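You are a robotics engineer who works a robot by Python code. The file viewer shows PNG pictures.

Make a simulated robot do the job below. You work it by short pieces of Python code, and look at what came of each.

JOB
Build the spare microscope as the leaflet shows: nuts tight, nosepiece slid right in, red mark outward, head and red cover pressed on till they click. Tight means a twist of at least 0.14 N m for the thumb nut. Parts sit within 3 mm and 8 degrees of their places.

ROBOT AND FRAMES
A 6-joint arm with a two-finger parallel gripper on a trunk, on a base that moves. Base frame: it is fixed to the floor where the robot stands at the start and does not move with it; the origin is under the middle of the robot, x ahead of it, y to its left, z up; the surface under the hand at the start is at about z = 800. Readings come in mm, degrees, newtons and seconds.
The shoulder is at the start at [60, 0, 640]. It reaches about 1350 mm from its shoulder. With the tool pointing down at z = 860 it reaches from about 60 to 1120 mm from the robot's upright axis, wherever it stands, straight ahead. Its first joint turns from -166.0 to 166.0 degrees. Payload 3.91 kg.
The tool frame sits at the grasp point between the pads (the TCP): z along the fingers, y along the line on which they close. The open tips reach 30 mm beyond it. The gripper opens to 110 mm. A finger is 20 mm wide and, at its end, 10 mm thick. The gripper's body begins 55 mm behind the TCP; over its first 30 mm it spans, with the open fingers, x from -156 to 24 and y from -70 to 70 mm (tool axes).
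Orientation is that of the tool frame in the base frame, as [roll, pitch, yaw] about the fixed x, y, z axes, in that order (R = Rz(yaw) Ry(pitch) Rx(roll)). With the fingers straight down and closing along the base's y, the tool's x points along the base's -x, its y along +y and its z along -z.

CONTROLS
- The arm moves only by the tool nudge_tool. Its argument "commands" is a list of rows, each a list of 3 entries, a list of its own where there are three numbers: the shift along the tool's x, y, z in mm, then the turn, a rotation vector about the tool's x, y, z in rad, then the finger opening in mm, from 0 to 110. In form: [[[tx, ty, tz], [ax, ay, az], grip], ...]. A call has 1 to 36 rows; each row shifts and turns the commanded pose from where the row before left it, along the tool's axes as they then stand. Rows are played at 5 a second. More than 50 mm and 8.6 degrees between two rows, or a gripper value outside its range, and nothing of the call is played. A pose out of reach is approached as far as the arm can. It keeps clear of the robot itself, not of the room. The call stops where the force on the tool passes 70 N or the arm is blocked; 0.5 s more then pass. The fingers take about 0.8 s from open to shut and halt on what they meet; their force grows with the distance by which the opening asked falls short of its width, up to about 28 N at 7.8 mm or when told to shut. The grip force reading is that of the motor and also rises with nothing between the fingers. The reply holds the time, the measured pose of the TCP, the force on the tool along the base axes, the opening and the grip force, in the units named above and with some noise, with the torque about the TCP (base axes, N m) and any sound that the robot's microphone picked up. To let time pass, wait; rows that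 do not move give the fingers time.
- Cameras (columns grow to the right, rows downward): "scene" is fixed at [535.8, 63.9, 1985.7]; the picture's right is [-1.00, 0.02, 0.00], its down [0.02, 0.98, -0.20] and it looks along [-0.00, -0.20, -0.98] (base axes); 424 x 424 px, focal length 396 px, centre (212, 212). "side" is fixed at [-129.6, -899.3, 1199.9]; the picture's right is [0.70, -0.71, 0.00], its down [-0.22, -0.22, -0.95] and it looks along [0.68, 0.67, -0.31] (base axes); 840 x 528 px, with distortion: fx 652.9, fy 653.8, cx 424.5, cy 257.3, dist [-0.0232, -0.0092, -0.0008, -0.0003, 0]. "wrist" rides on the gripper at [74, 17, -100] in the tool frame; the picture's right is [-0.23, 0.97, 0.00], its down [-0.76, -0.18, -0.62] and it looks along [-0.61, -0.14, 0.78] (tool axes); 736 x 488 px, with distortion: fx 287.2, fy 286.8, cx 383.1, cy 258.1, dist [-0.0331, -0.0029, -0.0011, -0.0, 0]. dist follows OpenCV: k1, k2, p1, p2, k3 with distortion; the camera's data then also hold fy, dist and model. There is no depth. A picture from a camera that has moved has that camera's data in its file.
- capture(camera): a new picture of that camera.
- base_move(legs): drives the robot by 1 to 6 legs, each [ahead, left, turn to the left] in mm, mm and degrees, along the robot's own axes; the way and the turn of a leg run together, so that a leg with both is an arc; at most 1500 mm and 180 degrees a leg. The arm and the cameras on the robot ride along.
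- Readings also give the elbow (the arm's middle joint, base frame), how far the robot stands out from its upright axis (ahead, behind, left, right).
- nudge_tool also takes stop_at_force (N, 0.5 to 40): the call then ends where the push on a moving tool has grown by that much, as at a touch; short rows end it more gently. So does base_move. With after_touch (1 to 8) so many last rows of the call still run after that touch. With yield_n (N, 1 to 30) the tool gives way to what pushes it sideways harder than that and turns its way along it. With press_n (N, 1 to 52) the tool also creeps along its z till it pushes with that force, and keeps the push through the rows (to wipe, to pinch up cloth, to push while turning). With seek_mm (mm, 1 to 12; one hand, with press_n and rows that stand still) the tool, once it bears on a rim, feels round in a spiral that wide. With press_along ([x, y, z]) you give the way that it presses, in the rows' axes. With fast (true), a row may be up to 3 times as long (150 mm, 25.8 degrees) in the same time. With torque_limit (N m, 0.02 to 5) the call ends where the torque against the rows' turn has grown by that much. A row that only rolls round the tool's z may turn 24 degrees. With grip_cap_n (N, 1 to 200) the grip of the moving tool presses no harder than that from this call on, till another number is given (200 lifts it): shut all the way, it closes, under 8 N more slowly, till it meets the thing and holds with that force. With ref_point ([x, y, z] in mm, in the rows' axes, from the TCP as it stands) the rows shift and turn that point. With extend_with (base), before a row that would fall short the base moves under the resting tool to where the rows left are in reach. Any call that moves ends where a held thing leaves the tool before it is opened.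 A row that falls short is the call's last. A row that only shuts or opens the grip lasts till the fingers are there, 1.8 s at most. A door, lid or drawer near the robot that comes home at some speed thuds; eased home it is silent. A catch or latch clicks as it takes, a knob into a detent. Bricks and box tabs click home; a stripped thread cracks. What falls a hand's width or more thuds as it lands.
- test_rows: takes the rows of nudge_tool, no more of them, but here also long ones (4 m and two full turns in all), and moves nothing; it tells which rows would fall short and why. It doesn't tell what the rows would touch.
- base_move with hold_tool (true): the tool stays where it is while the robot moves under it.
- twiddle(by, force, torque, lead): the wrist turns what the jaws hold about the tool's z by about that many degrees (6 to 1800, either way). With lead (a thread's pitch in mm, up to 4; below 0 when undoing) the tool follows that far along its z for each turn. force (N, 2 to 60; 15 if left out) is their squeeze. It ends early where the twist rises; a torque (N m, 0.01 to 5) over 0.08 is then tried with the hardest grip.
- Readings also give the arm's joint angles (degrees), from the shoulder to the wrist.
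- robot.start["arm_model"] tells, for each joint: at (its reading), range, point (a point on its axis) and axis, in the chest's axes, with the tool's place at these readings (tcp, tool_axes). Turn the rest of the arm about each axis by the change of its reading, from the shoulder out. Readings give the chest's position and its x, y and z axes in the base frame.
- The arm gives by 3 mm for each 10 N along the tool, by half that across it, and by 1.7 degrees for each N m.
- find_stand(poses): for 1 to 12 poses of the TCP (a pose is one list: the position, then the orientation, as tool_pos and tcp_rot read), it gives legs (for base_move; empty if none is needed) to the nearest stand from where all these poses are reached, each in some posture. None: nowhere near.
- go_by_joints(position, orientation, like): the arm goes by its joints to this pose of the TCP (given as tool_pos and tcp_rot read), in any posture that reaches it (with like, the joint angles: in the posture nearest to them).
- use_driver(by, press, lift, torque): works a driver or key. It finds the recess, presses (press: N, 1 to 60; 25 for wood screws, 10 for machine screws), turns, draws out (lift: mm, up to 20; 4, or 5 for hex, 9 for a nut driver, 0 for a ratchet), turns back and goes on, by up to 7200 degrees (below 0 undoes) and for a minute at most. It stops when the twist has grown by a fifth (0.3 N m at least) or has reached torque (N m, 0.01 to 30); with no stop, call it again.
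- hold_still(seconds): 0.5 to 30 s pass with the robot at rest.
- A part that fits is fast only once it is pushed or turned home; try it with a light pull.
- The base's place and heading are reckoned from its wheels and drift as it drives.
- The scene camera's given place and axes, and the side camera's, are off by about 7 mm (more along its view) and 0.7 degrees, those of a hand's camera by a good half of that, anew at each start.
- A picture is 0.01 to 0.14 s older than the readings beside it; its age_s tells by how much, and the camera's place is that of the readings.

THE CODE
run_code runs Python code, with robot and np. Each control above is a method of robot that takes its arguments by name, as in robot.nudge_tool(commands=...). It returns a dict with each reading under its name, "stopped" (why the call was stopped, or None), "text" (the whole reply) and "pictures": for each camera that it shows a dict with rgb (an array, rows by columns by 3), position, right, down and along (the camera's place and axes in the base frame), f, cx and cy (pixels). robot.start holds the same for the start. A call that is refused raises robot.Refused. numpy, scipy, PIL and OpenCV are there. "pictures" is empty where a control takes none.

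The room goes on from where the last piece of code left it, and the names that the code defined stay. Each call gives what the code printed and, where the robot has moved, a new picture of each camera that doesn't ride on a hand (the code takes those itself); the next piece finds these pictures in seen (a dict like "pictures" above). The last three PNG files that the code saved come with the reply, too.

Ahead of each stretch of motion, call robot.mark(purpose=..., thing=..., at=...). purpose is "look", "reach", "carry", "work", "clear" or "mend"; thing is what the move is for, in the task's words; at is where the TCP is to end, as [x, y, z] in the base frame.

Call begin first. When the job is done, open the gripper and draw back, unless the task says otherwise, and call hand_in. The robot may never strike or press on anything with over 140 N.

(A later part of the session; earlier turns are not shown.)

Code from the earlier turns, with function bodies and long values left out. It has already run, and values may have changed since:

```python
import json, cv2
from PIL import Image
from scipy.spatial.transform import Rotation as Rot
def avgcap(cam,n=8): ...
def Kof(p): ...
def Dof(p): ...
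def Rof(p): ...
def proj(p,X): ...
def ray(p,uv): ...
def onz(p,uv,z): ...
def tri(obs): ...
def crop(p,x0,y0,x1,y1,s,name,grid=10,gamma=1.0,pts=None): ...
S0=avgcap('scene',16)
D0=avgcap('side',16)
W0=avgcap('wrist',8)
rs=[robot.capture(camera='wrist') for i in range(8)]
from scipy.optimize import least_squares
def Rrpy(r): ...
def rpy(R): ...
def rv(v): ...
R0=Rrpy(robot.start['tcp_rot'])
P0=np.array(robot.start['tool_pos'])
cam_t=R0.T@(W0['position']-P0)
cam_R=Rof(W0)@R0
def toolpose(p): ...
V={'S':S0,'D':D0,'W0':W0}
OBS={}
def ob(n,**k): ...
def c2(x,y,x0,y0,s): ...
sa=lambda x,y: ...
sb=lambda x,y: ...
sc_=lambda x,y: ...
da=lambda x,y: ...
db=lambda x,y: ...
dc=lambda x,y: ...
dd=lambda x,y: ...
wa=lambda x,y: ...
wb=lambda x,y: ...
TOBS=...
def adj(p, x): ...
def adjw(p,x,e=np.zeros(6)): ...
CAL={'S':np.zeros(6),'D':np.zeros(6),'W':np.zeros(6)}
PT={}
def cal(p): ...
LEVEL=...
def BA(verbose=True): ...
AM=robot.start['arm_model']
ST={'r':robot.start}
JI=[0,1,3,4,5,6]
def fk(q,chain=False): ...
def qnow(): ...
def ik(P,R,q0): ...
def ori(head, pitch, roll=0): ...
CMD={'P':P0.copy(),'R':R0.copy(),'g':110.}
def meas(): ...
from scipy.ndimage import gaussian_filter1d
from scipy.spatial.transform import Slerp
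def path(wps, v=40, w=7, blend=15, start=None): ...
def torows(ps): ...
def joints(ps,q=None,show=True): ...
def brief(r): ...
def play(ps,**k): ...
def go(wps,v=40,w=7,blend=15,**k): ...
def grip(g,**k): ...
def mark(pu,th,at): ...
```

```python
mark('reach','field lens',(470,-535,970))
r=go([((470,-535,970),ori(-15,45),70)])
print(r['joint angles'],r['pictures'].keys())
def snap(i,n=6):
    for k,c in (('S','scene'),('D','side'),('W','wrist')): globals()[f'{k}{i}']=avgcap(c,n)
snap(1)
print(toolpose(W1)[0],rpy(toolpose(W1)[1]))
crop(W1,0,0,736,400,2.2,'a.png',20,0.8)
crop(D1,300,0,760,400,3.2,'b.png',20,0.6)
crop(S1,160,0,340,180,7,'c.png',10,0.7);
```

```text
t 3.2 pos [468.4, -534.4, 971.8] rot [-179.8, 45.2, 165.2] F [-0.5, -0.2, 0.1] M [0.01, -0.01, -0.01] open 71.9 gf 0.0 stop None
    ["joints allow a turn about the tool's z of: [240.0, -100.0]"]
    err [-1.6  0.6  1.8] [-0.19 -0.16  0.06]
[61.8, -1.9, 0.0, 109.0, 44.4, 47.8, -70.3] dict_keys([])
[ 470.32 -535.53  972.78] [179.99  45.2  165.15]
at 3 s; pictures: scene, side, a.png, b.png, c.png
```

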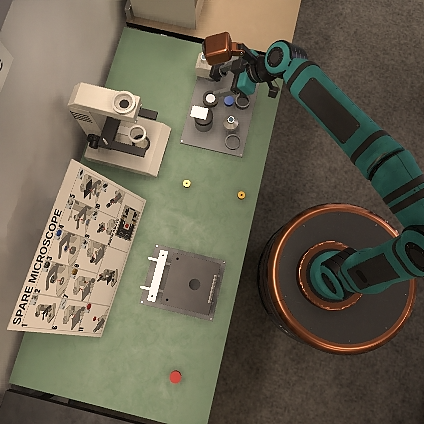

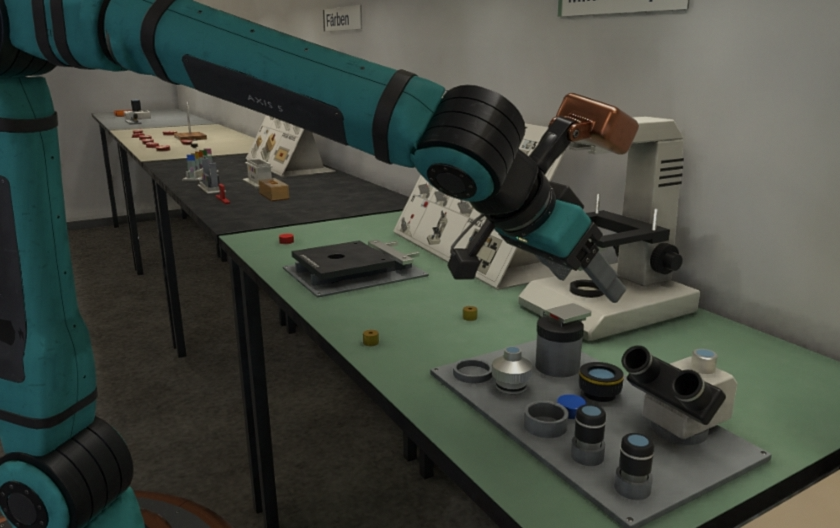

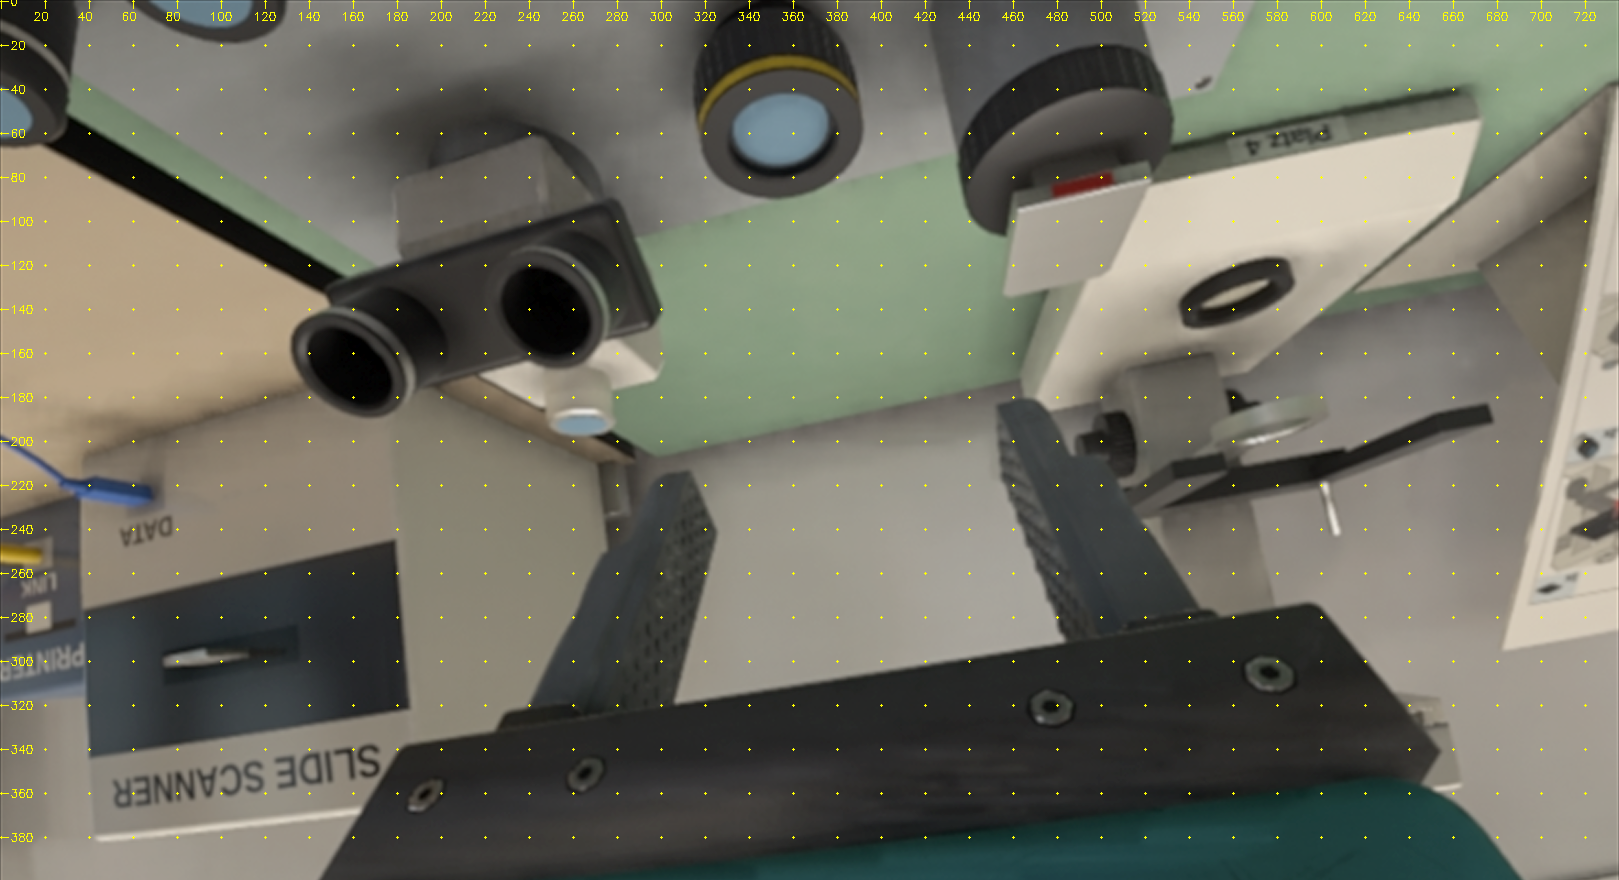

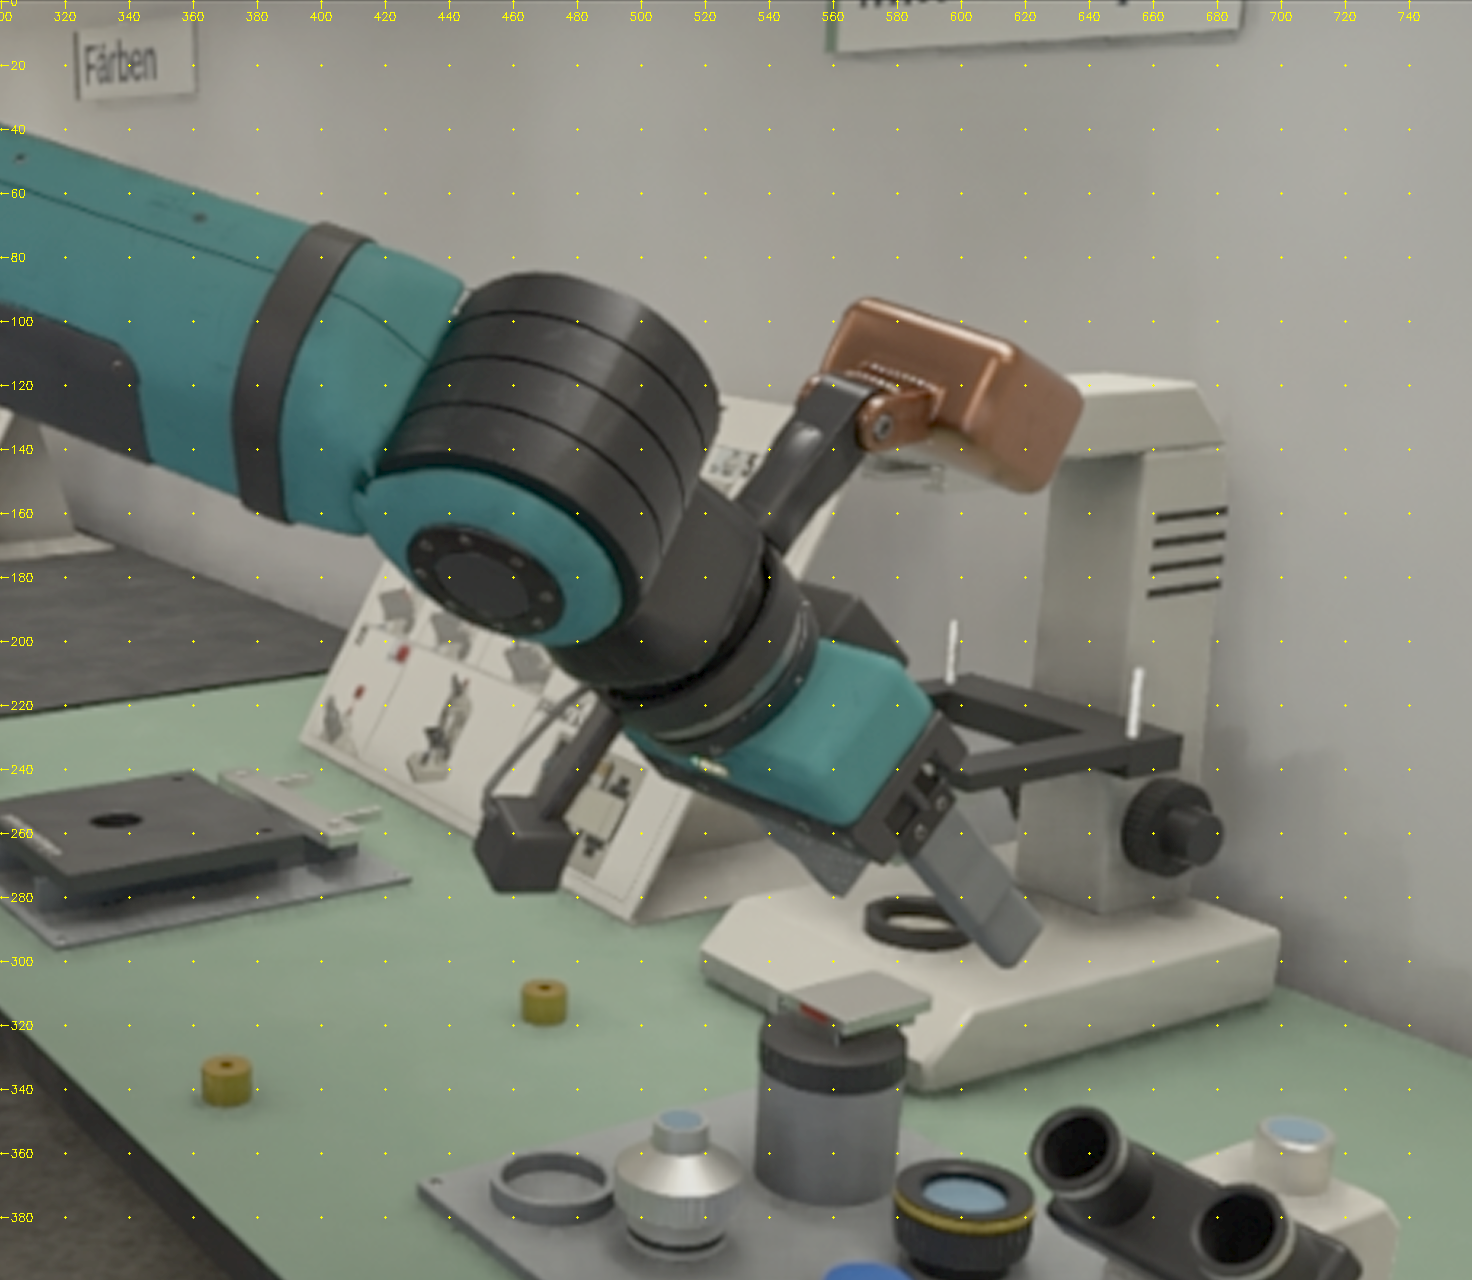

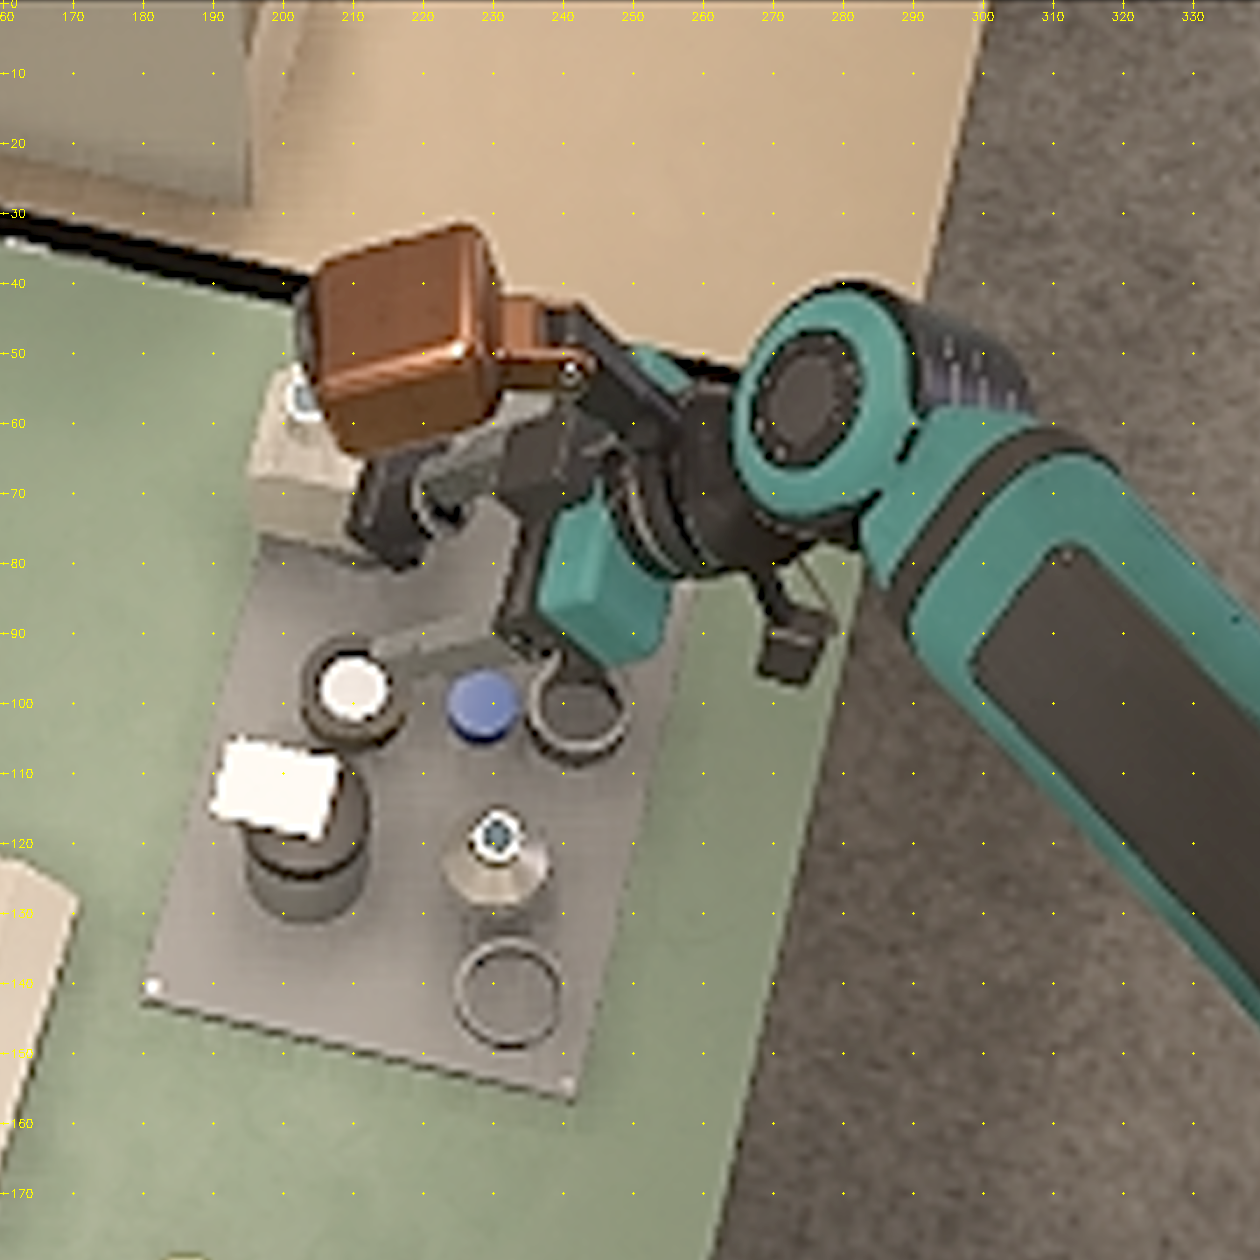

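```python
cam_t=np.array([74,17,-100.])
LOG=[(robot.start,W0,P0,R0),(ST['r'],W1,CMD['P'].copy(),CMD['R'].copy())]
crop(W1,420,0,700,260,5.5,'a.png',10,0.8)
crop(W1,120,0,420,260,5,'b.png',10,0.7)
# hand seen in its own x-z plane
def planeview(p,O,A,B,ra,rb,s,name=None,grid=20,gamma=0.7):
    a=np.arange(ra[0],ra[1],1/s);b=np.arange(rb[1],rb[0],-1/s);aa,bb=np.meshgrid(a,b)
    X=np.array(O,float)+aa[...,None]*np.array(A)+bb[...,None]*np.array(B)
    uv=proj(p,X.reshape(-1,3)).reshape(*aa.shape,2).astype(np.float32)
    o=cv2.remap(p['rgb'],uv[...,0],uv[...,1],cv2.INTER_CUBIC);o=np.ascontiguousarray((255*(o/255.)**gamma).astype(np.uint8))
    if grid:
        for x in range(int(np.ceil(ra[0]/grid))*grid,int(ra[1]),grid):
            X_=int(round((x-ra[0])*s));cv2.putText(o,str(x),(X_-12,14),0,0.4,(255,255,0),1)
            for y in range(int(np.ceil(rb[0]/grid))*grid,int(rb[1]),grid):
                cv2.circle(o,(X_,int(round((rb[1]-y)*s))),2 if x==0 or y==0 else 1,(255,0,255) if x==0 or y==0 else (255,255,0),-1)
        for y in range(int(np.ceil(rb[0]/grid))*grid,int(rb[1]),grid): cv2.putText(o,str(y),(2,int((rb[1]-y)*s)+4),0,0.4,(255,255,0),1)
    if name: Image.fromarray(o).save(name)
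    return o
P,R=toolpose(W1)
s1=lambda x,y:c2(x,y,160,0,7); d1=lambda x,y:c2(x,y,300,0,3.2)
for n,a,b in [('box TL back',s1(462,350),d1(856,298)),('box TR back',s1(472,224),d1(1010,345)),('box TR front',s1(312,262),d1(1086,400)),('cam',s1(792,650),d1(521,845)),('blk',s1(556,414),d1(857,597)),('blk2',s1(510,428),d1(908,657))]:
    X,e=tri([(cal(S1),a),(cal(D1),b)]);print(n,R.T@(X-P),e)
def ony(p,uv,P,R,y,ax=1):
    o=R.T@(p['position']-P);d=R.T@ray(p,uv)[0];return o+d*(y-o[ax])/d[ax]
for n,b,y in [('box R front low',d1(1037,495),-25),('box R back low',d1(965,455),-25),('hinge',d1(882,427),-12),('rail a',d1(968,752),-66),('rail b',d1(886,864),-66),('rail c',d1(935,712),-66),('teal',d1(893,655),-66),('tip',d1(1008,968),-46),('tip2',d1(1043,925),-46)]:
    print(n,ony(cal(D1),b,P,R,y))
for b in [(473,848),(492,797),(545,797),(572,830),(558,890),(495,891)]: print('cam',ony(cal(D1),d1(*b),P,R,19))
crop(D1,430,80,650,320,6,'c.png',10,0.5);
```

```text
box TL back [-129.86   31.1  -128.74] [array([0.1, 0.2]), array([ 0.5, -0.2])]
box TR back [-128.17  -26.02 -113.36] [array([-0.1, -0.3]), array([-0.8,  0.4])]
box TR front [-150.93  -11.79  -61.55] [array([0. , 0.1]), array([ 0.2, -0.1])]
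cam [  79.65   20.25 -112.82] [array([-0.1, -0.2]), array([-0.6,  0.1])]
blk [-46.33 -10.06 -88.26] [array([0.1, 0.2]), array([ 0.6, -0.2])]
blk2 [-44.01 -14.6  -61.03] [array([-0.1, -0.2]), array([-0.4,  0.2])]
box R front low [-108.34  -25.    -66.64]
box R back low [ -95.8   -25.   -100.41]
hinge [ -85.96  -12.   -122.57]
rail a [-16.77 -66.   -66.38]
rail b [ 25.17 -66.   -66.71]
rail c [-16.52 -66.   -86.67]
teal [ -17.38  -66.   -112.78]
tip [ 10.24 -46.    26.32]
tip2 [ -8.59 -46.    28.14]
cam [  90.33   19.   -127.22]
cam [  74.81   19.   -133.1 ]
cam [  63.24   19.   -117.06]
cam [  64.71   19.   -100.88]
cam [ 81.68  19.   -90.98]
cam [  95.52   19.   -110.62]
at 3 s; pictures: a.png, b.png, c.png
```

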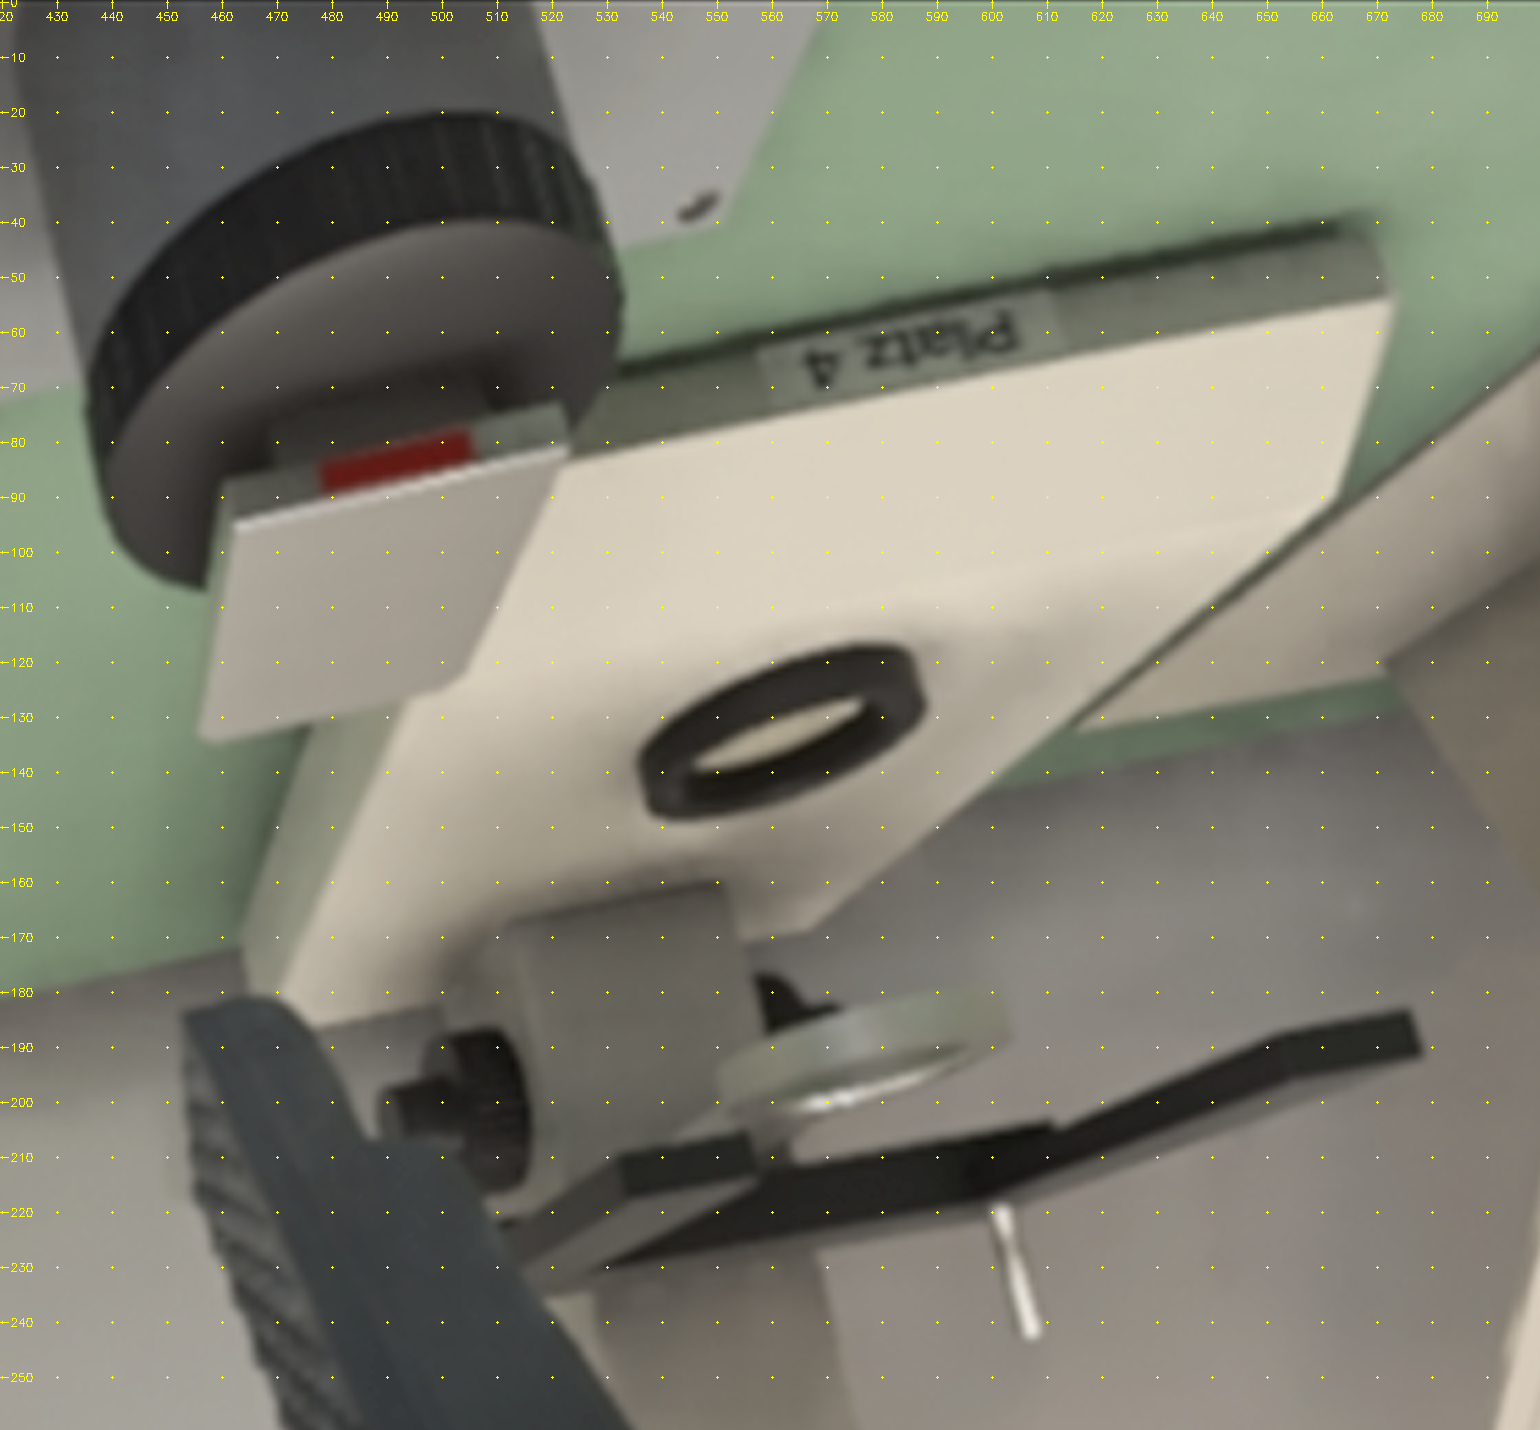

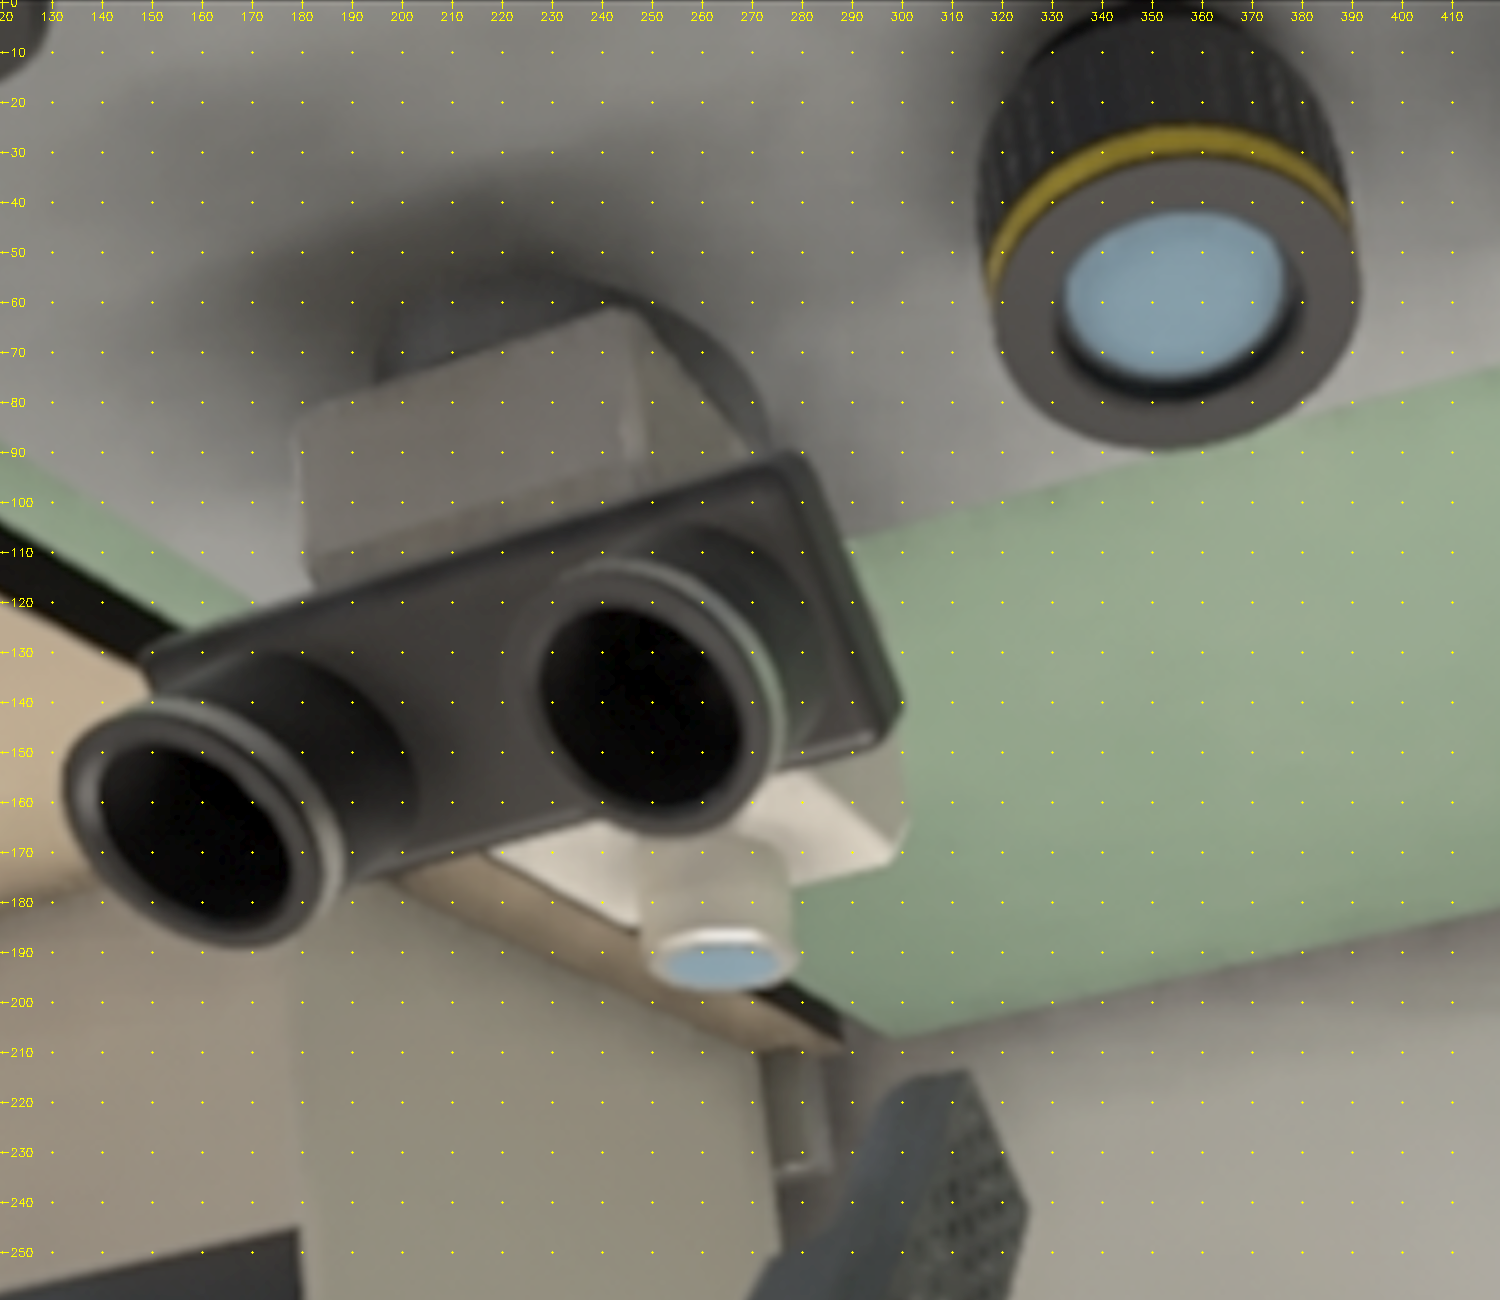

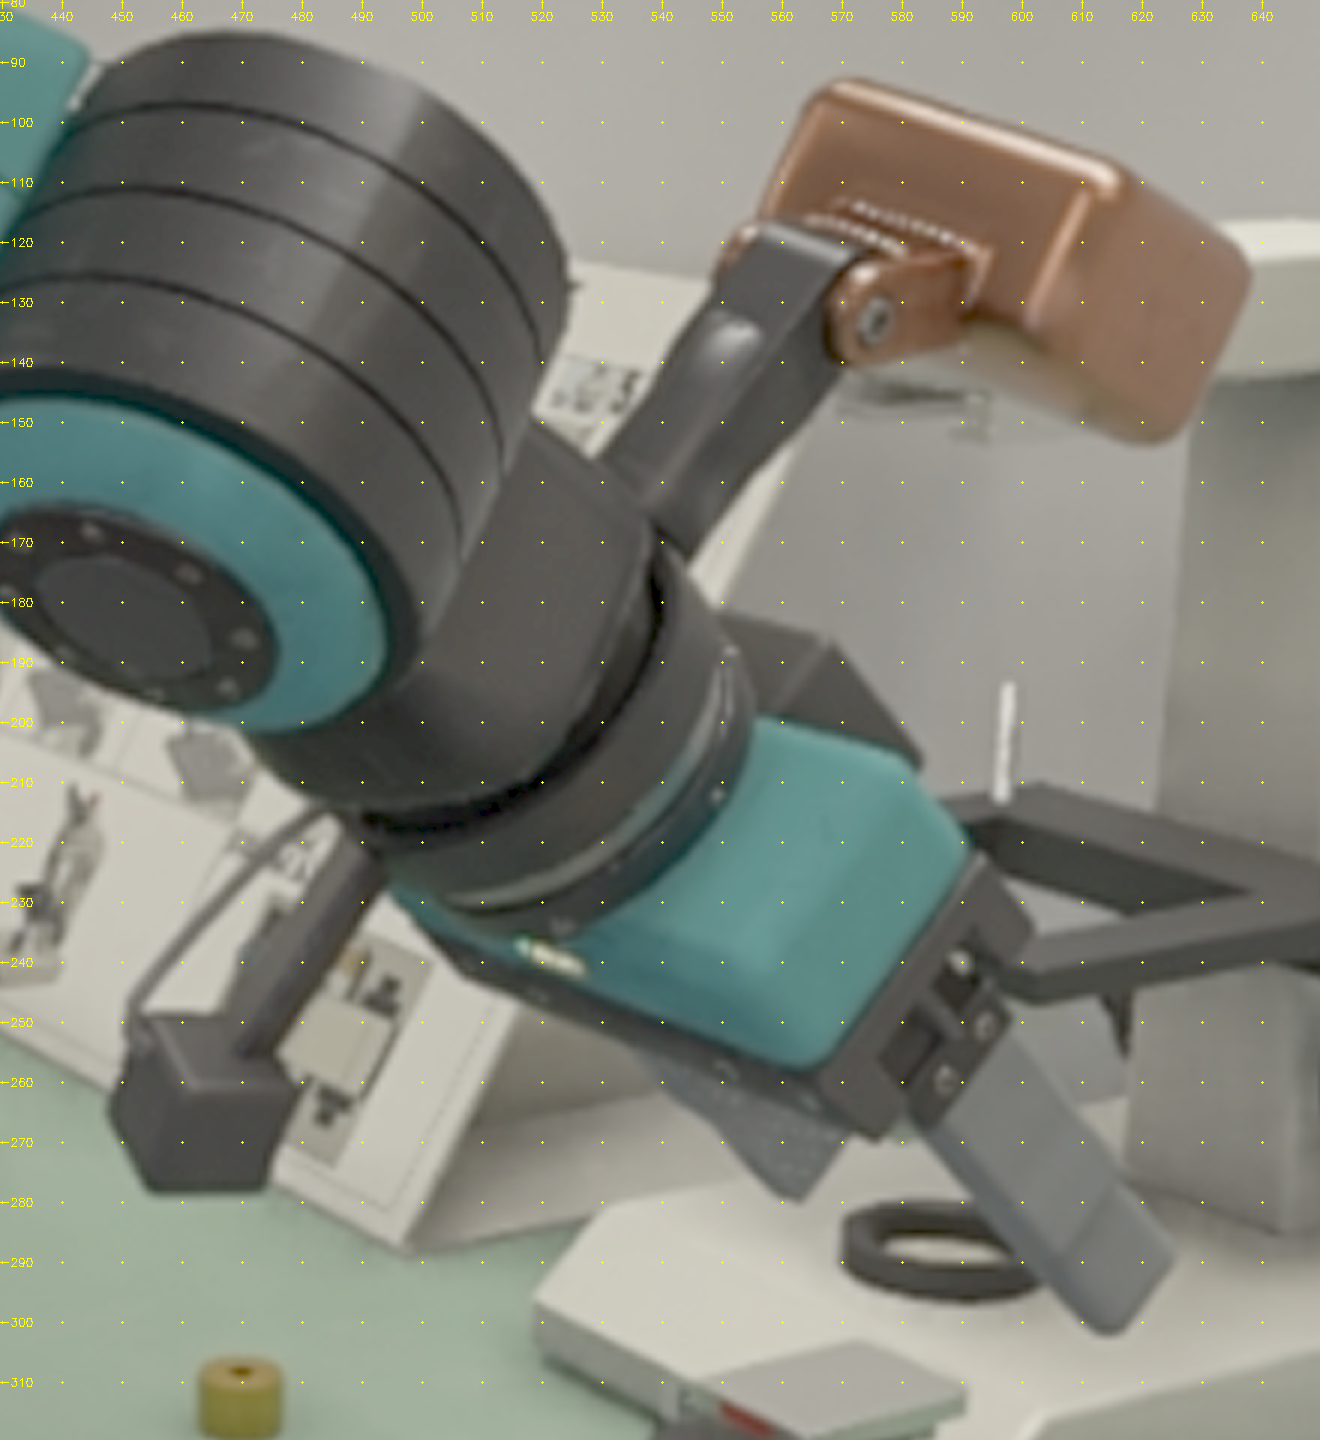

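```python
V['W1']=W1
w1a=lambda x,y:c2(x,y,420,0,5.5); w1b=lambda x,y:c2(x,y,120,0,5); d1c=lambda x,y:c2(x,y,430,80,6)
ob('np_fr',W1=w1a(232,527));ob('np_fl',W1=w1a(571,450));ob('np_br',W1=w1a(203,745));ob('np_bl',W1=w1a(464,686))
ob('t_bl',W1=w1a(699,208));ob('ringL',W1=w1a(787,750));ob('forkL_o',W1=w1a(1424,1056));ob('forkR_o',W1=w1a(626,1200));ob('forkR_i',W1=w1a(762,1175))
ob('studL_top',W1=w1a(1033,1339));ob('studL_bot',W1=w1a(1000,1206));ob('lens',W1=w1b(1174,295));ob('port',W1=w1b(722,963));ob('tubeL',W1=w1b(641,707));ob('tubeR',W1=w1b(196,838))
TOBS+=[('W1','W1',(10,36,30),w1a(180,1014)),('W1','W1',(10,-36,30),w1b(968,1068)),('W1','W1',(-10,-36,30),w1b(1030,1208)),('D','W1',(10,36,30),d1c(799,1205))]
BA()
HM=-16.3; OM=np.array([723.2,-400.7,0])
def RM(): return rv([0,0,np.radians(HM)])
def M(u,v,z): return OM+RM()@np.array([u,v,z],float)
def toM(X): return (np.array(X)-OM)@RM()
for n in PT: print(n,PT[n],toM(PT[n]))
```

```text
S rms 0.18 []
D rms 0.37 [('np_br', array([ 1.2, -0.2])), ('forkR_i', array([-1.1,  0.2]))]
W0 rms 0.35 [('forkR_o', array([0.6, 1.4]))]
W1 rms 0.21 []
tool D (-10, 55, 30) [-0.59 -0.64]
tool D (10, -55, 30) [-3.12 -1.03]
tool W0 (10, 55, 30) [-0.92 -0.01]
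tool W0 (-10, 55, 30) [-1.12  1.23]
tool W0 (10, -55, 30) [ 0.62 -2.05]
tool W0 (-10, -55, 30) [ 0.48 -0.12]
tool W1 (10, 36, 30) [-0.92 -0.28]
tool W1 (10, -36, 30) [ 0.31 -0.7 ]
tool W1 (-10, -36, 30) [0.97 1.2 ]
tool D (10, 36, 30) [0.33 1.  ]
S [-3.94 -6.47  5.45] [ 0.11  0.67 -0.33]
D [ 8.08  8.18 -3.  ] [ 0.45 -0.15  0.24]
W [ 2.91 -0.74 -1.93] [-0.19 -0.79 -0.23]
[[ 0.24 -0.07 -0.06  0.03 -0.04  0.01]
 [-0.25  0.07  0.05 -0.01  0.03 -0.02]]
t_fr [ 336.56 -684.22  809.2 ] [-291.52 -380.64  809.2 ]
t_fl [ 419.78 -368.59  809.62] [-300.24  -54.34  809.62]
t_br [ 522.5  -732.82  809.31] [ -99.42 -375.1   809.31]
t_bl [ 605.85 -418.47  809.52] [-107.65  -49.99  809.52]
eyeR [ 376.6  -665.14  861.32] [-258.45 -351.09  861.32]
eyeL [ 391.97 -607.13  861.3 ] [-259.98 -291.1   861.3 ]
filter [ 452.22 -548.42  823.12] [-218.63 -217.84  823.12]
lens [ 510.75 -550.51  836.2 ] [-161.86 -203.41  836.2 ]
cond [ 449.93 -465.9   860.06] [-243.99 -139.28  860.06]
port [ 528.5  -658.76  893.56] [-114.45 -302.33  893.56]
nutA [ 590.18 -277.08  819.28] [-162.37   81.31  819.28]
nutB [ 422.97 -237.33  819.33] [-334.02   72.54  819.33]
tubeR [ 454.32 -672.24  891.13] [-181.86 -336.09  891.13]
tubeL [ 469.93 -610.07  890.97] [-184.33 -272.03  890.97]
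np_fr [ 519.07 -490.54  884.96] [-170.71 -143.52  884.96]
np_fl [ 527.33 -455.99  885.48] [-172.48 -108.04  885.48]
np_br [ 565.39 -501.21  885.02] [-123.26 -140.76  885.02]
np_bl [ 575.   -467.16  884.49] [-123.59 -105.38  884.49]
ringL [ 725.47 -397.86  850.43] [  1.38   3.36 850.43]
ringC [ 724.28 -398.2   921.11] [  0.34   2.71 921.11]
ringH [ 724.98 -398.98 1111.69] [   1.23    2.15 1111.69]
studL_top [ 805.05 -358.89  978.59] [ 66.83  63.1  978.59]
studL_bot [ 804.5  -359.19  945.46] [ 66.38  62.66 945.46]
forkR_o [ 662.55 -453.47  945.13] [-43.4  -67.67 945.13]
forkR_i [ 668.89 -430.69  945.07] [-43.71 -44.03 945.07]
forkL_o [ 702.41 -319.82  945.13] [-42.66  71.8  945.13]
forkL_i [ 695.49 -342.15  945.26] [-43.03  48.42 945.26]
arm_fr [ 687.51 -418.11 1099.3 ] [ -29.37  -26.73 1099.3 ]
arm_fl [ 703.27 -363.01 1099.42] [ -29.71   30.58 1099.42]
arm_br [ 832.65 -458.8  1100.17] [ 121.36  -25.04 1100.17]
st_hR [616.89 -45.49 841.29] [-201.73  311.1   841.29]
st_hL [647.28  69.98 841.34] [-204.97  430.45  841.34]
st_c [568.68  28.73 841.35] [-268.84  368.8   841.35]
bar_hR [659.49 -56.39 837.34] [-157.78  312.59  837.34]
bar_hL [689.49  58.95 838.1 ] [-161.36  431.71  838.1 ]
u_fr [480.62 -34.89 809.18] [-335.5   283.03  809.18]
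u_fl [523.35 126.48 809.21] [-339.78  449.9   809.21]
u_br [679.82 -87.23 809.21] [-129.62  288.7   809.21]
cover [626.22 281.15 819.81] [-284.46  627.22  819.81]
at 3 s; pictures: none, as the robot has not moved
```

```python
HM=-16.5; OM=np.array([724.9,-398.4,0])
I3=np.eye(3)
def box(lo,hi,P=np.zeros(3),R=I3):
    lo=np.array(lo,float);hi=np.array(hi,float);return ('b',np.array(P)+R@((lo+hi)/2),R,abs(hi-lo)/2)
def cyl(x,y,z0,z1,r,P=np.zeros(3),R=I3): return ('c',np.array(P)+R@np.array([x,y,(z0+z1)/2.]),R,np.array([r,r,abs(z1-z0)/2]))
def xf(s,P,R): return (s[0],P+R@s[1],R@s[2],s[3])
def sdf(s,X):
    L=(X-s[1])@s[2]
    q=np.abs(L)-s[3] if s[0]=='b' else np.c_[np.hypot(L[:,0],L[:,1])-s[3][0],abs(L[:,2])-s[3][2]]
    return np.linalg.norm(np.maximum(q,0),axis=1)+np.minimum(q.max(1),0)
def samp(s,d=2.5):
    h=s[3];g=lambda a:np.linspace(-a,a,int(2*a/d)+2);o=[]
    if s[0]=='b':
        for k in range(3):
            i,j=[a for a in range(3) if a!=k];A,B=np.meshgrid(g(h[i]),g(h[j]))
            for sg in(-1,1):
                L=np.zeros((A.size,3));L[:,i]=A.ravel();L[:,j]=B.ravel();L[:,k]=sg*h[k];o.append(L)
    else:
        def ring(r,z):
            t=np.linspace(0,2*np.pi,int(2*np.pi*r/d)+4);return np.c_[r*np.cos(t),r*np.sin(t),0*t+z]
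        o=[ring(h[0],z) for z in g(h[2])]+[ring(r,z) for r in np.arange(0,h[0],d) for z in(-h[2],h[2])]
    return np.vstack(o)@s[2].T+s[1]
def edges(s):
    h=s[3];o=[]
    if s[0]=='b':
        for k in range(3):
            i,j=[a for a in range(3) if a!=k]
            for a in(-1,1):
                for b in(-1,1):
                    L=np.zeros((12,3));L[:,i]=a*h[i];L[:,j]=b*h[j];L[:,k]=np.linspace(-h[k],h[k],12);o.append(L)
    else:
        t=np.linspace(0,2*np.pi,60)
        for z in set([-h[2],h[2]]): o.append(np.c_[h[0]*np.cos(t),h[0]*np.sin(t),0*t+z])
    return [L@s[2].T+s[1] for L in o]
def over(p,shapes,x0,y0,x1,y1,s,name,grid=0,gamma=0.6,alpha=0.6,raw=False):
    c=p if raw else cal(p);o=crop(p,x0,y0,x1,y1,s,None,grid,gamma);o2=o.copy()
    for sh in (shapes.values() if isinstance(shapes,dict) else shapes):
        for L in edges(sh):
            Lc=(L-c['position'])@Rof(c).T
            ok=(Lc[:,2]>5)&(np.hypot(Lc[:,0],Lc[:,1])<2.0*Lc[:,2])
            if ok.sum()<2: continue
            uv=(proj(c,L[ok])-[x0,y0]+0.5)*s-0.5
            cv2.polylines(o2,[(uv*16).round().astype(np.int32)],False,(255,0,255),1,cv2.LINE_AA,4)
    o=(o*(1-alpha)+o2*alpha).astype(np.uint8)
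    if name: Image.fromarray(o).save(name)
    return o
def hand(g):
    H={}
    for s,n in((1,'+'),(-1,'-')):
        H['tip'+n]=box((-10,s*g/2,-2),(10,s*(g/2+10),30));H['fin'+n]=box((-10,s*g/2,-55),(10,s*(g/2+15),-2));H['car'+n]=box((-12,s*(g/2-2),-68),(12,s*(g/2+15),-55))
    H['rail']=box((-21,-65,-88),(21,65,-66));H['body']=box((-24,-62,-116),(24,62,-84));H['blk']=box((-46,-14,-90),(-20,14,-61))
    H['flange']=cyl(0,0,-170,-112,42);H['wrist']=cyl(0,0,-255,-160,62)
    w=np.array([-1.7,57,-15.4]);w/=np.linalg.norm(w);f=np.array([-22.8,14.2,51.8]);f-=w*(w@f);f/=np.linalg.norm(f);Rb=np.c_[np.cross(w,f),w,f]
    H['copper']=box((-2,-32,-2),(44,32,59),np.array([-129,2.5,-121.]),Rb);H['clens']=cyl(21,0,59,66,18,np.array([-129,2.5,-121.]),Rb)
    H['bracket']=box((-110,-14,-134),(-30,14,-112))
    H['cam']=box((-11,-11,-24),(11,11,0),cam_t+np.array([0,0,-2]),cam_R.T);H['stalk']=box((30,4,-120),(70,24,-106))
    return H
def stand():
    R=RM();B=lambda a,b:box(a,b,OM,R);C=lambda *a:cyl(*a,OM,R);Rk=R@rv([np.pi/2,0,0])
    return dict(base=B((-60,-80,805),(138,80,843)),toe=B((-82,-80,805),(-60,80,823)),ringL=C(0,0,843,851,24),ringC=C(0,0,912,921,24),link=B((20,-10,912),(85,10,921)),
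      forkL=B((-44,46,937),(52,70,945)),forkR=B((-44,-70,937),(52,-46,945)),cross=B((52,-70,927),(88,70,945)),column=B((86,-29,843),(136,29,1072)),arm=B((-30,-29,1071),(136,29,1099.5)),
      rails=B((-30,-24,1062),(26,24,1071)),ringH=C(0,0,1099,1111.5,26),studL=C(66,60,945,978.5,2.5),studR=C(66,-60,945,978.5,2.5),
      knob=cyl(0,0,-45,45,22,M(110,0,885),Rk),knob2=cyl(0,0,-66,66,12,M(110,0,885),Rk))
HT=-14.7;RT=rv([0,0,np.radians(HT)])
def parts():
    c=lambda n,z0,z1,r:cyl(PT[n][0],PT[n][1],z0,z1,r);xy=lambda X:np.array([X[0],X[1],0])
    npc=xy(np.mean([PT[n] for n in('np_fr','np_fl','np_br','np_bl')],0));hp=xy(PT['port']);tm=(PT['tubeL']+PT['tubeR'])/2;Rt=RT@rv([0,-np.pi/4,0])
    cupA=onz(cal(S0),sb(582,807),825);cupB=onz(cal(S0),sb(502,1134),816)
    return dict(table=box((-70,-50,770),(560,1150,805),xy(PT['t_fr']),RT),tray=box((-6,-6,805),(198,333,809),xy(PT['t_fr']),RT),
     lens=c('lens',817,840,23),lens_sp=c('lens',809,817,17),filter=c('filter',809,823,15),cond=c('cond',818,838,22),cond_top=c('cond',838,860,9),cond_sp=c('cond',809,818,17),
     eyeL=c('eyeL',809,861,14),eyeR=c('eyeR',809,861,14),cupA=cyl(*cupA[:2],809,825,22),cupB=cyl(*cupB[:2],809,816,23),
     np=box((-24,-18,880),(24,18,885),npc,RT),turret=cyl(-12,0,858,871,27,npc,RT),npcup=cyl(-12,0,809,858,26,npc,RT),
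     head=box((-50,-25,820),(18,25,876),hp,RT),port=c('port',876,893.5,11),bino=box((-20,-50,-42),(20,50,-22),tm,Rt),tubeL=cyl(0,32,-22,0,14,tm,Rt),tubeR=cyl(0,-32,-22,0,14,tm,Rt),
     nutA=c('nutA',805,819.5,11),nutB=c('nutB',805,819.5,11))
P,R=toolpose(W1)
allsh=list(stand().values())+list(parts().values())
over(D0,allsh,420,100,790,528,3.8,'a.png')
over(D1,[xf(s,P,R) for s in hand(72).values()],400,60,660,320,4.5,'b.png')
over(S1,allsh+[xf(s,P,R) for s in hand(72).values()],60,20,310,190,6,'c.png');
```

```text
at 3 s; pictures: a.png, b.png, c.png
```

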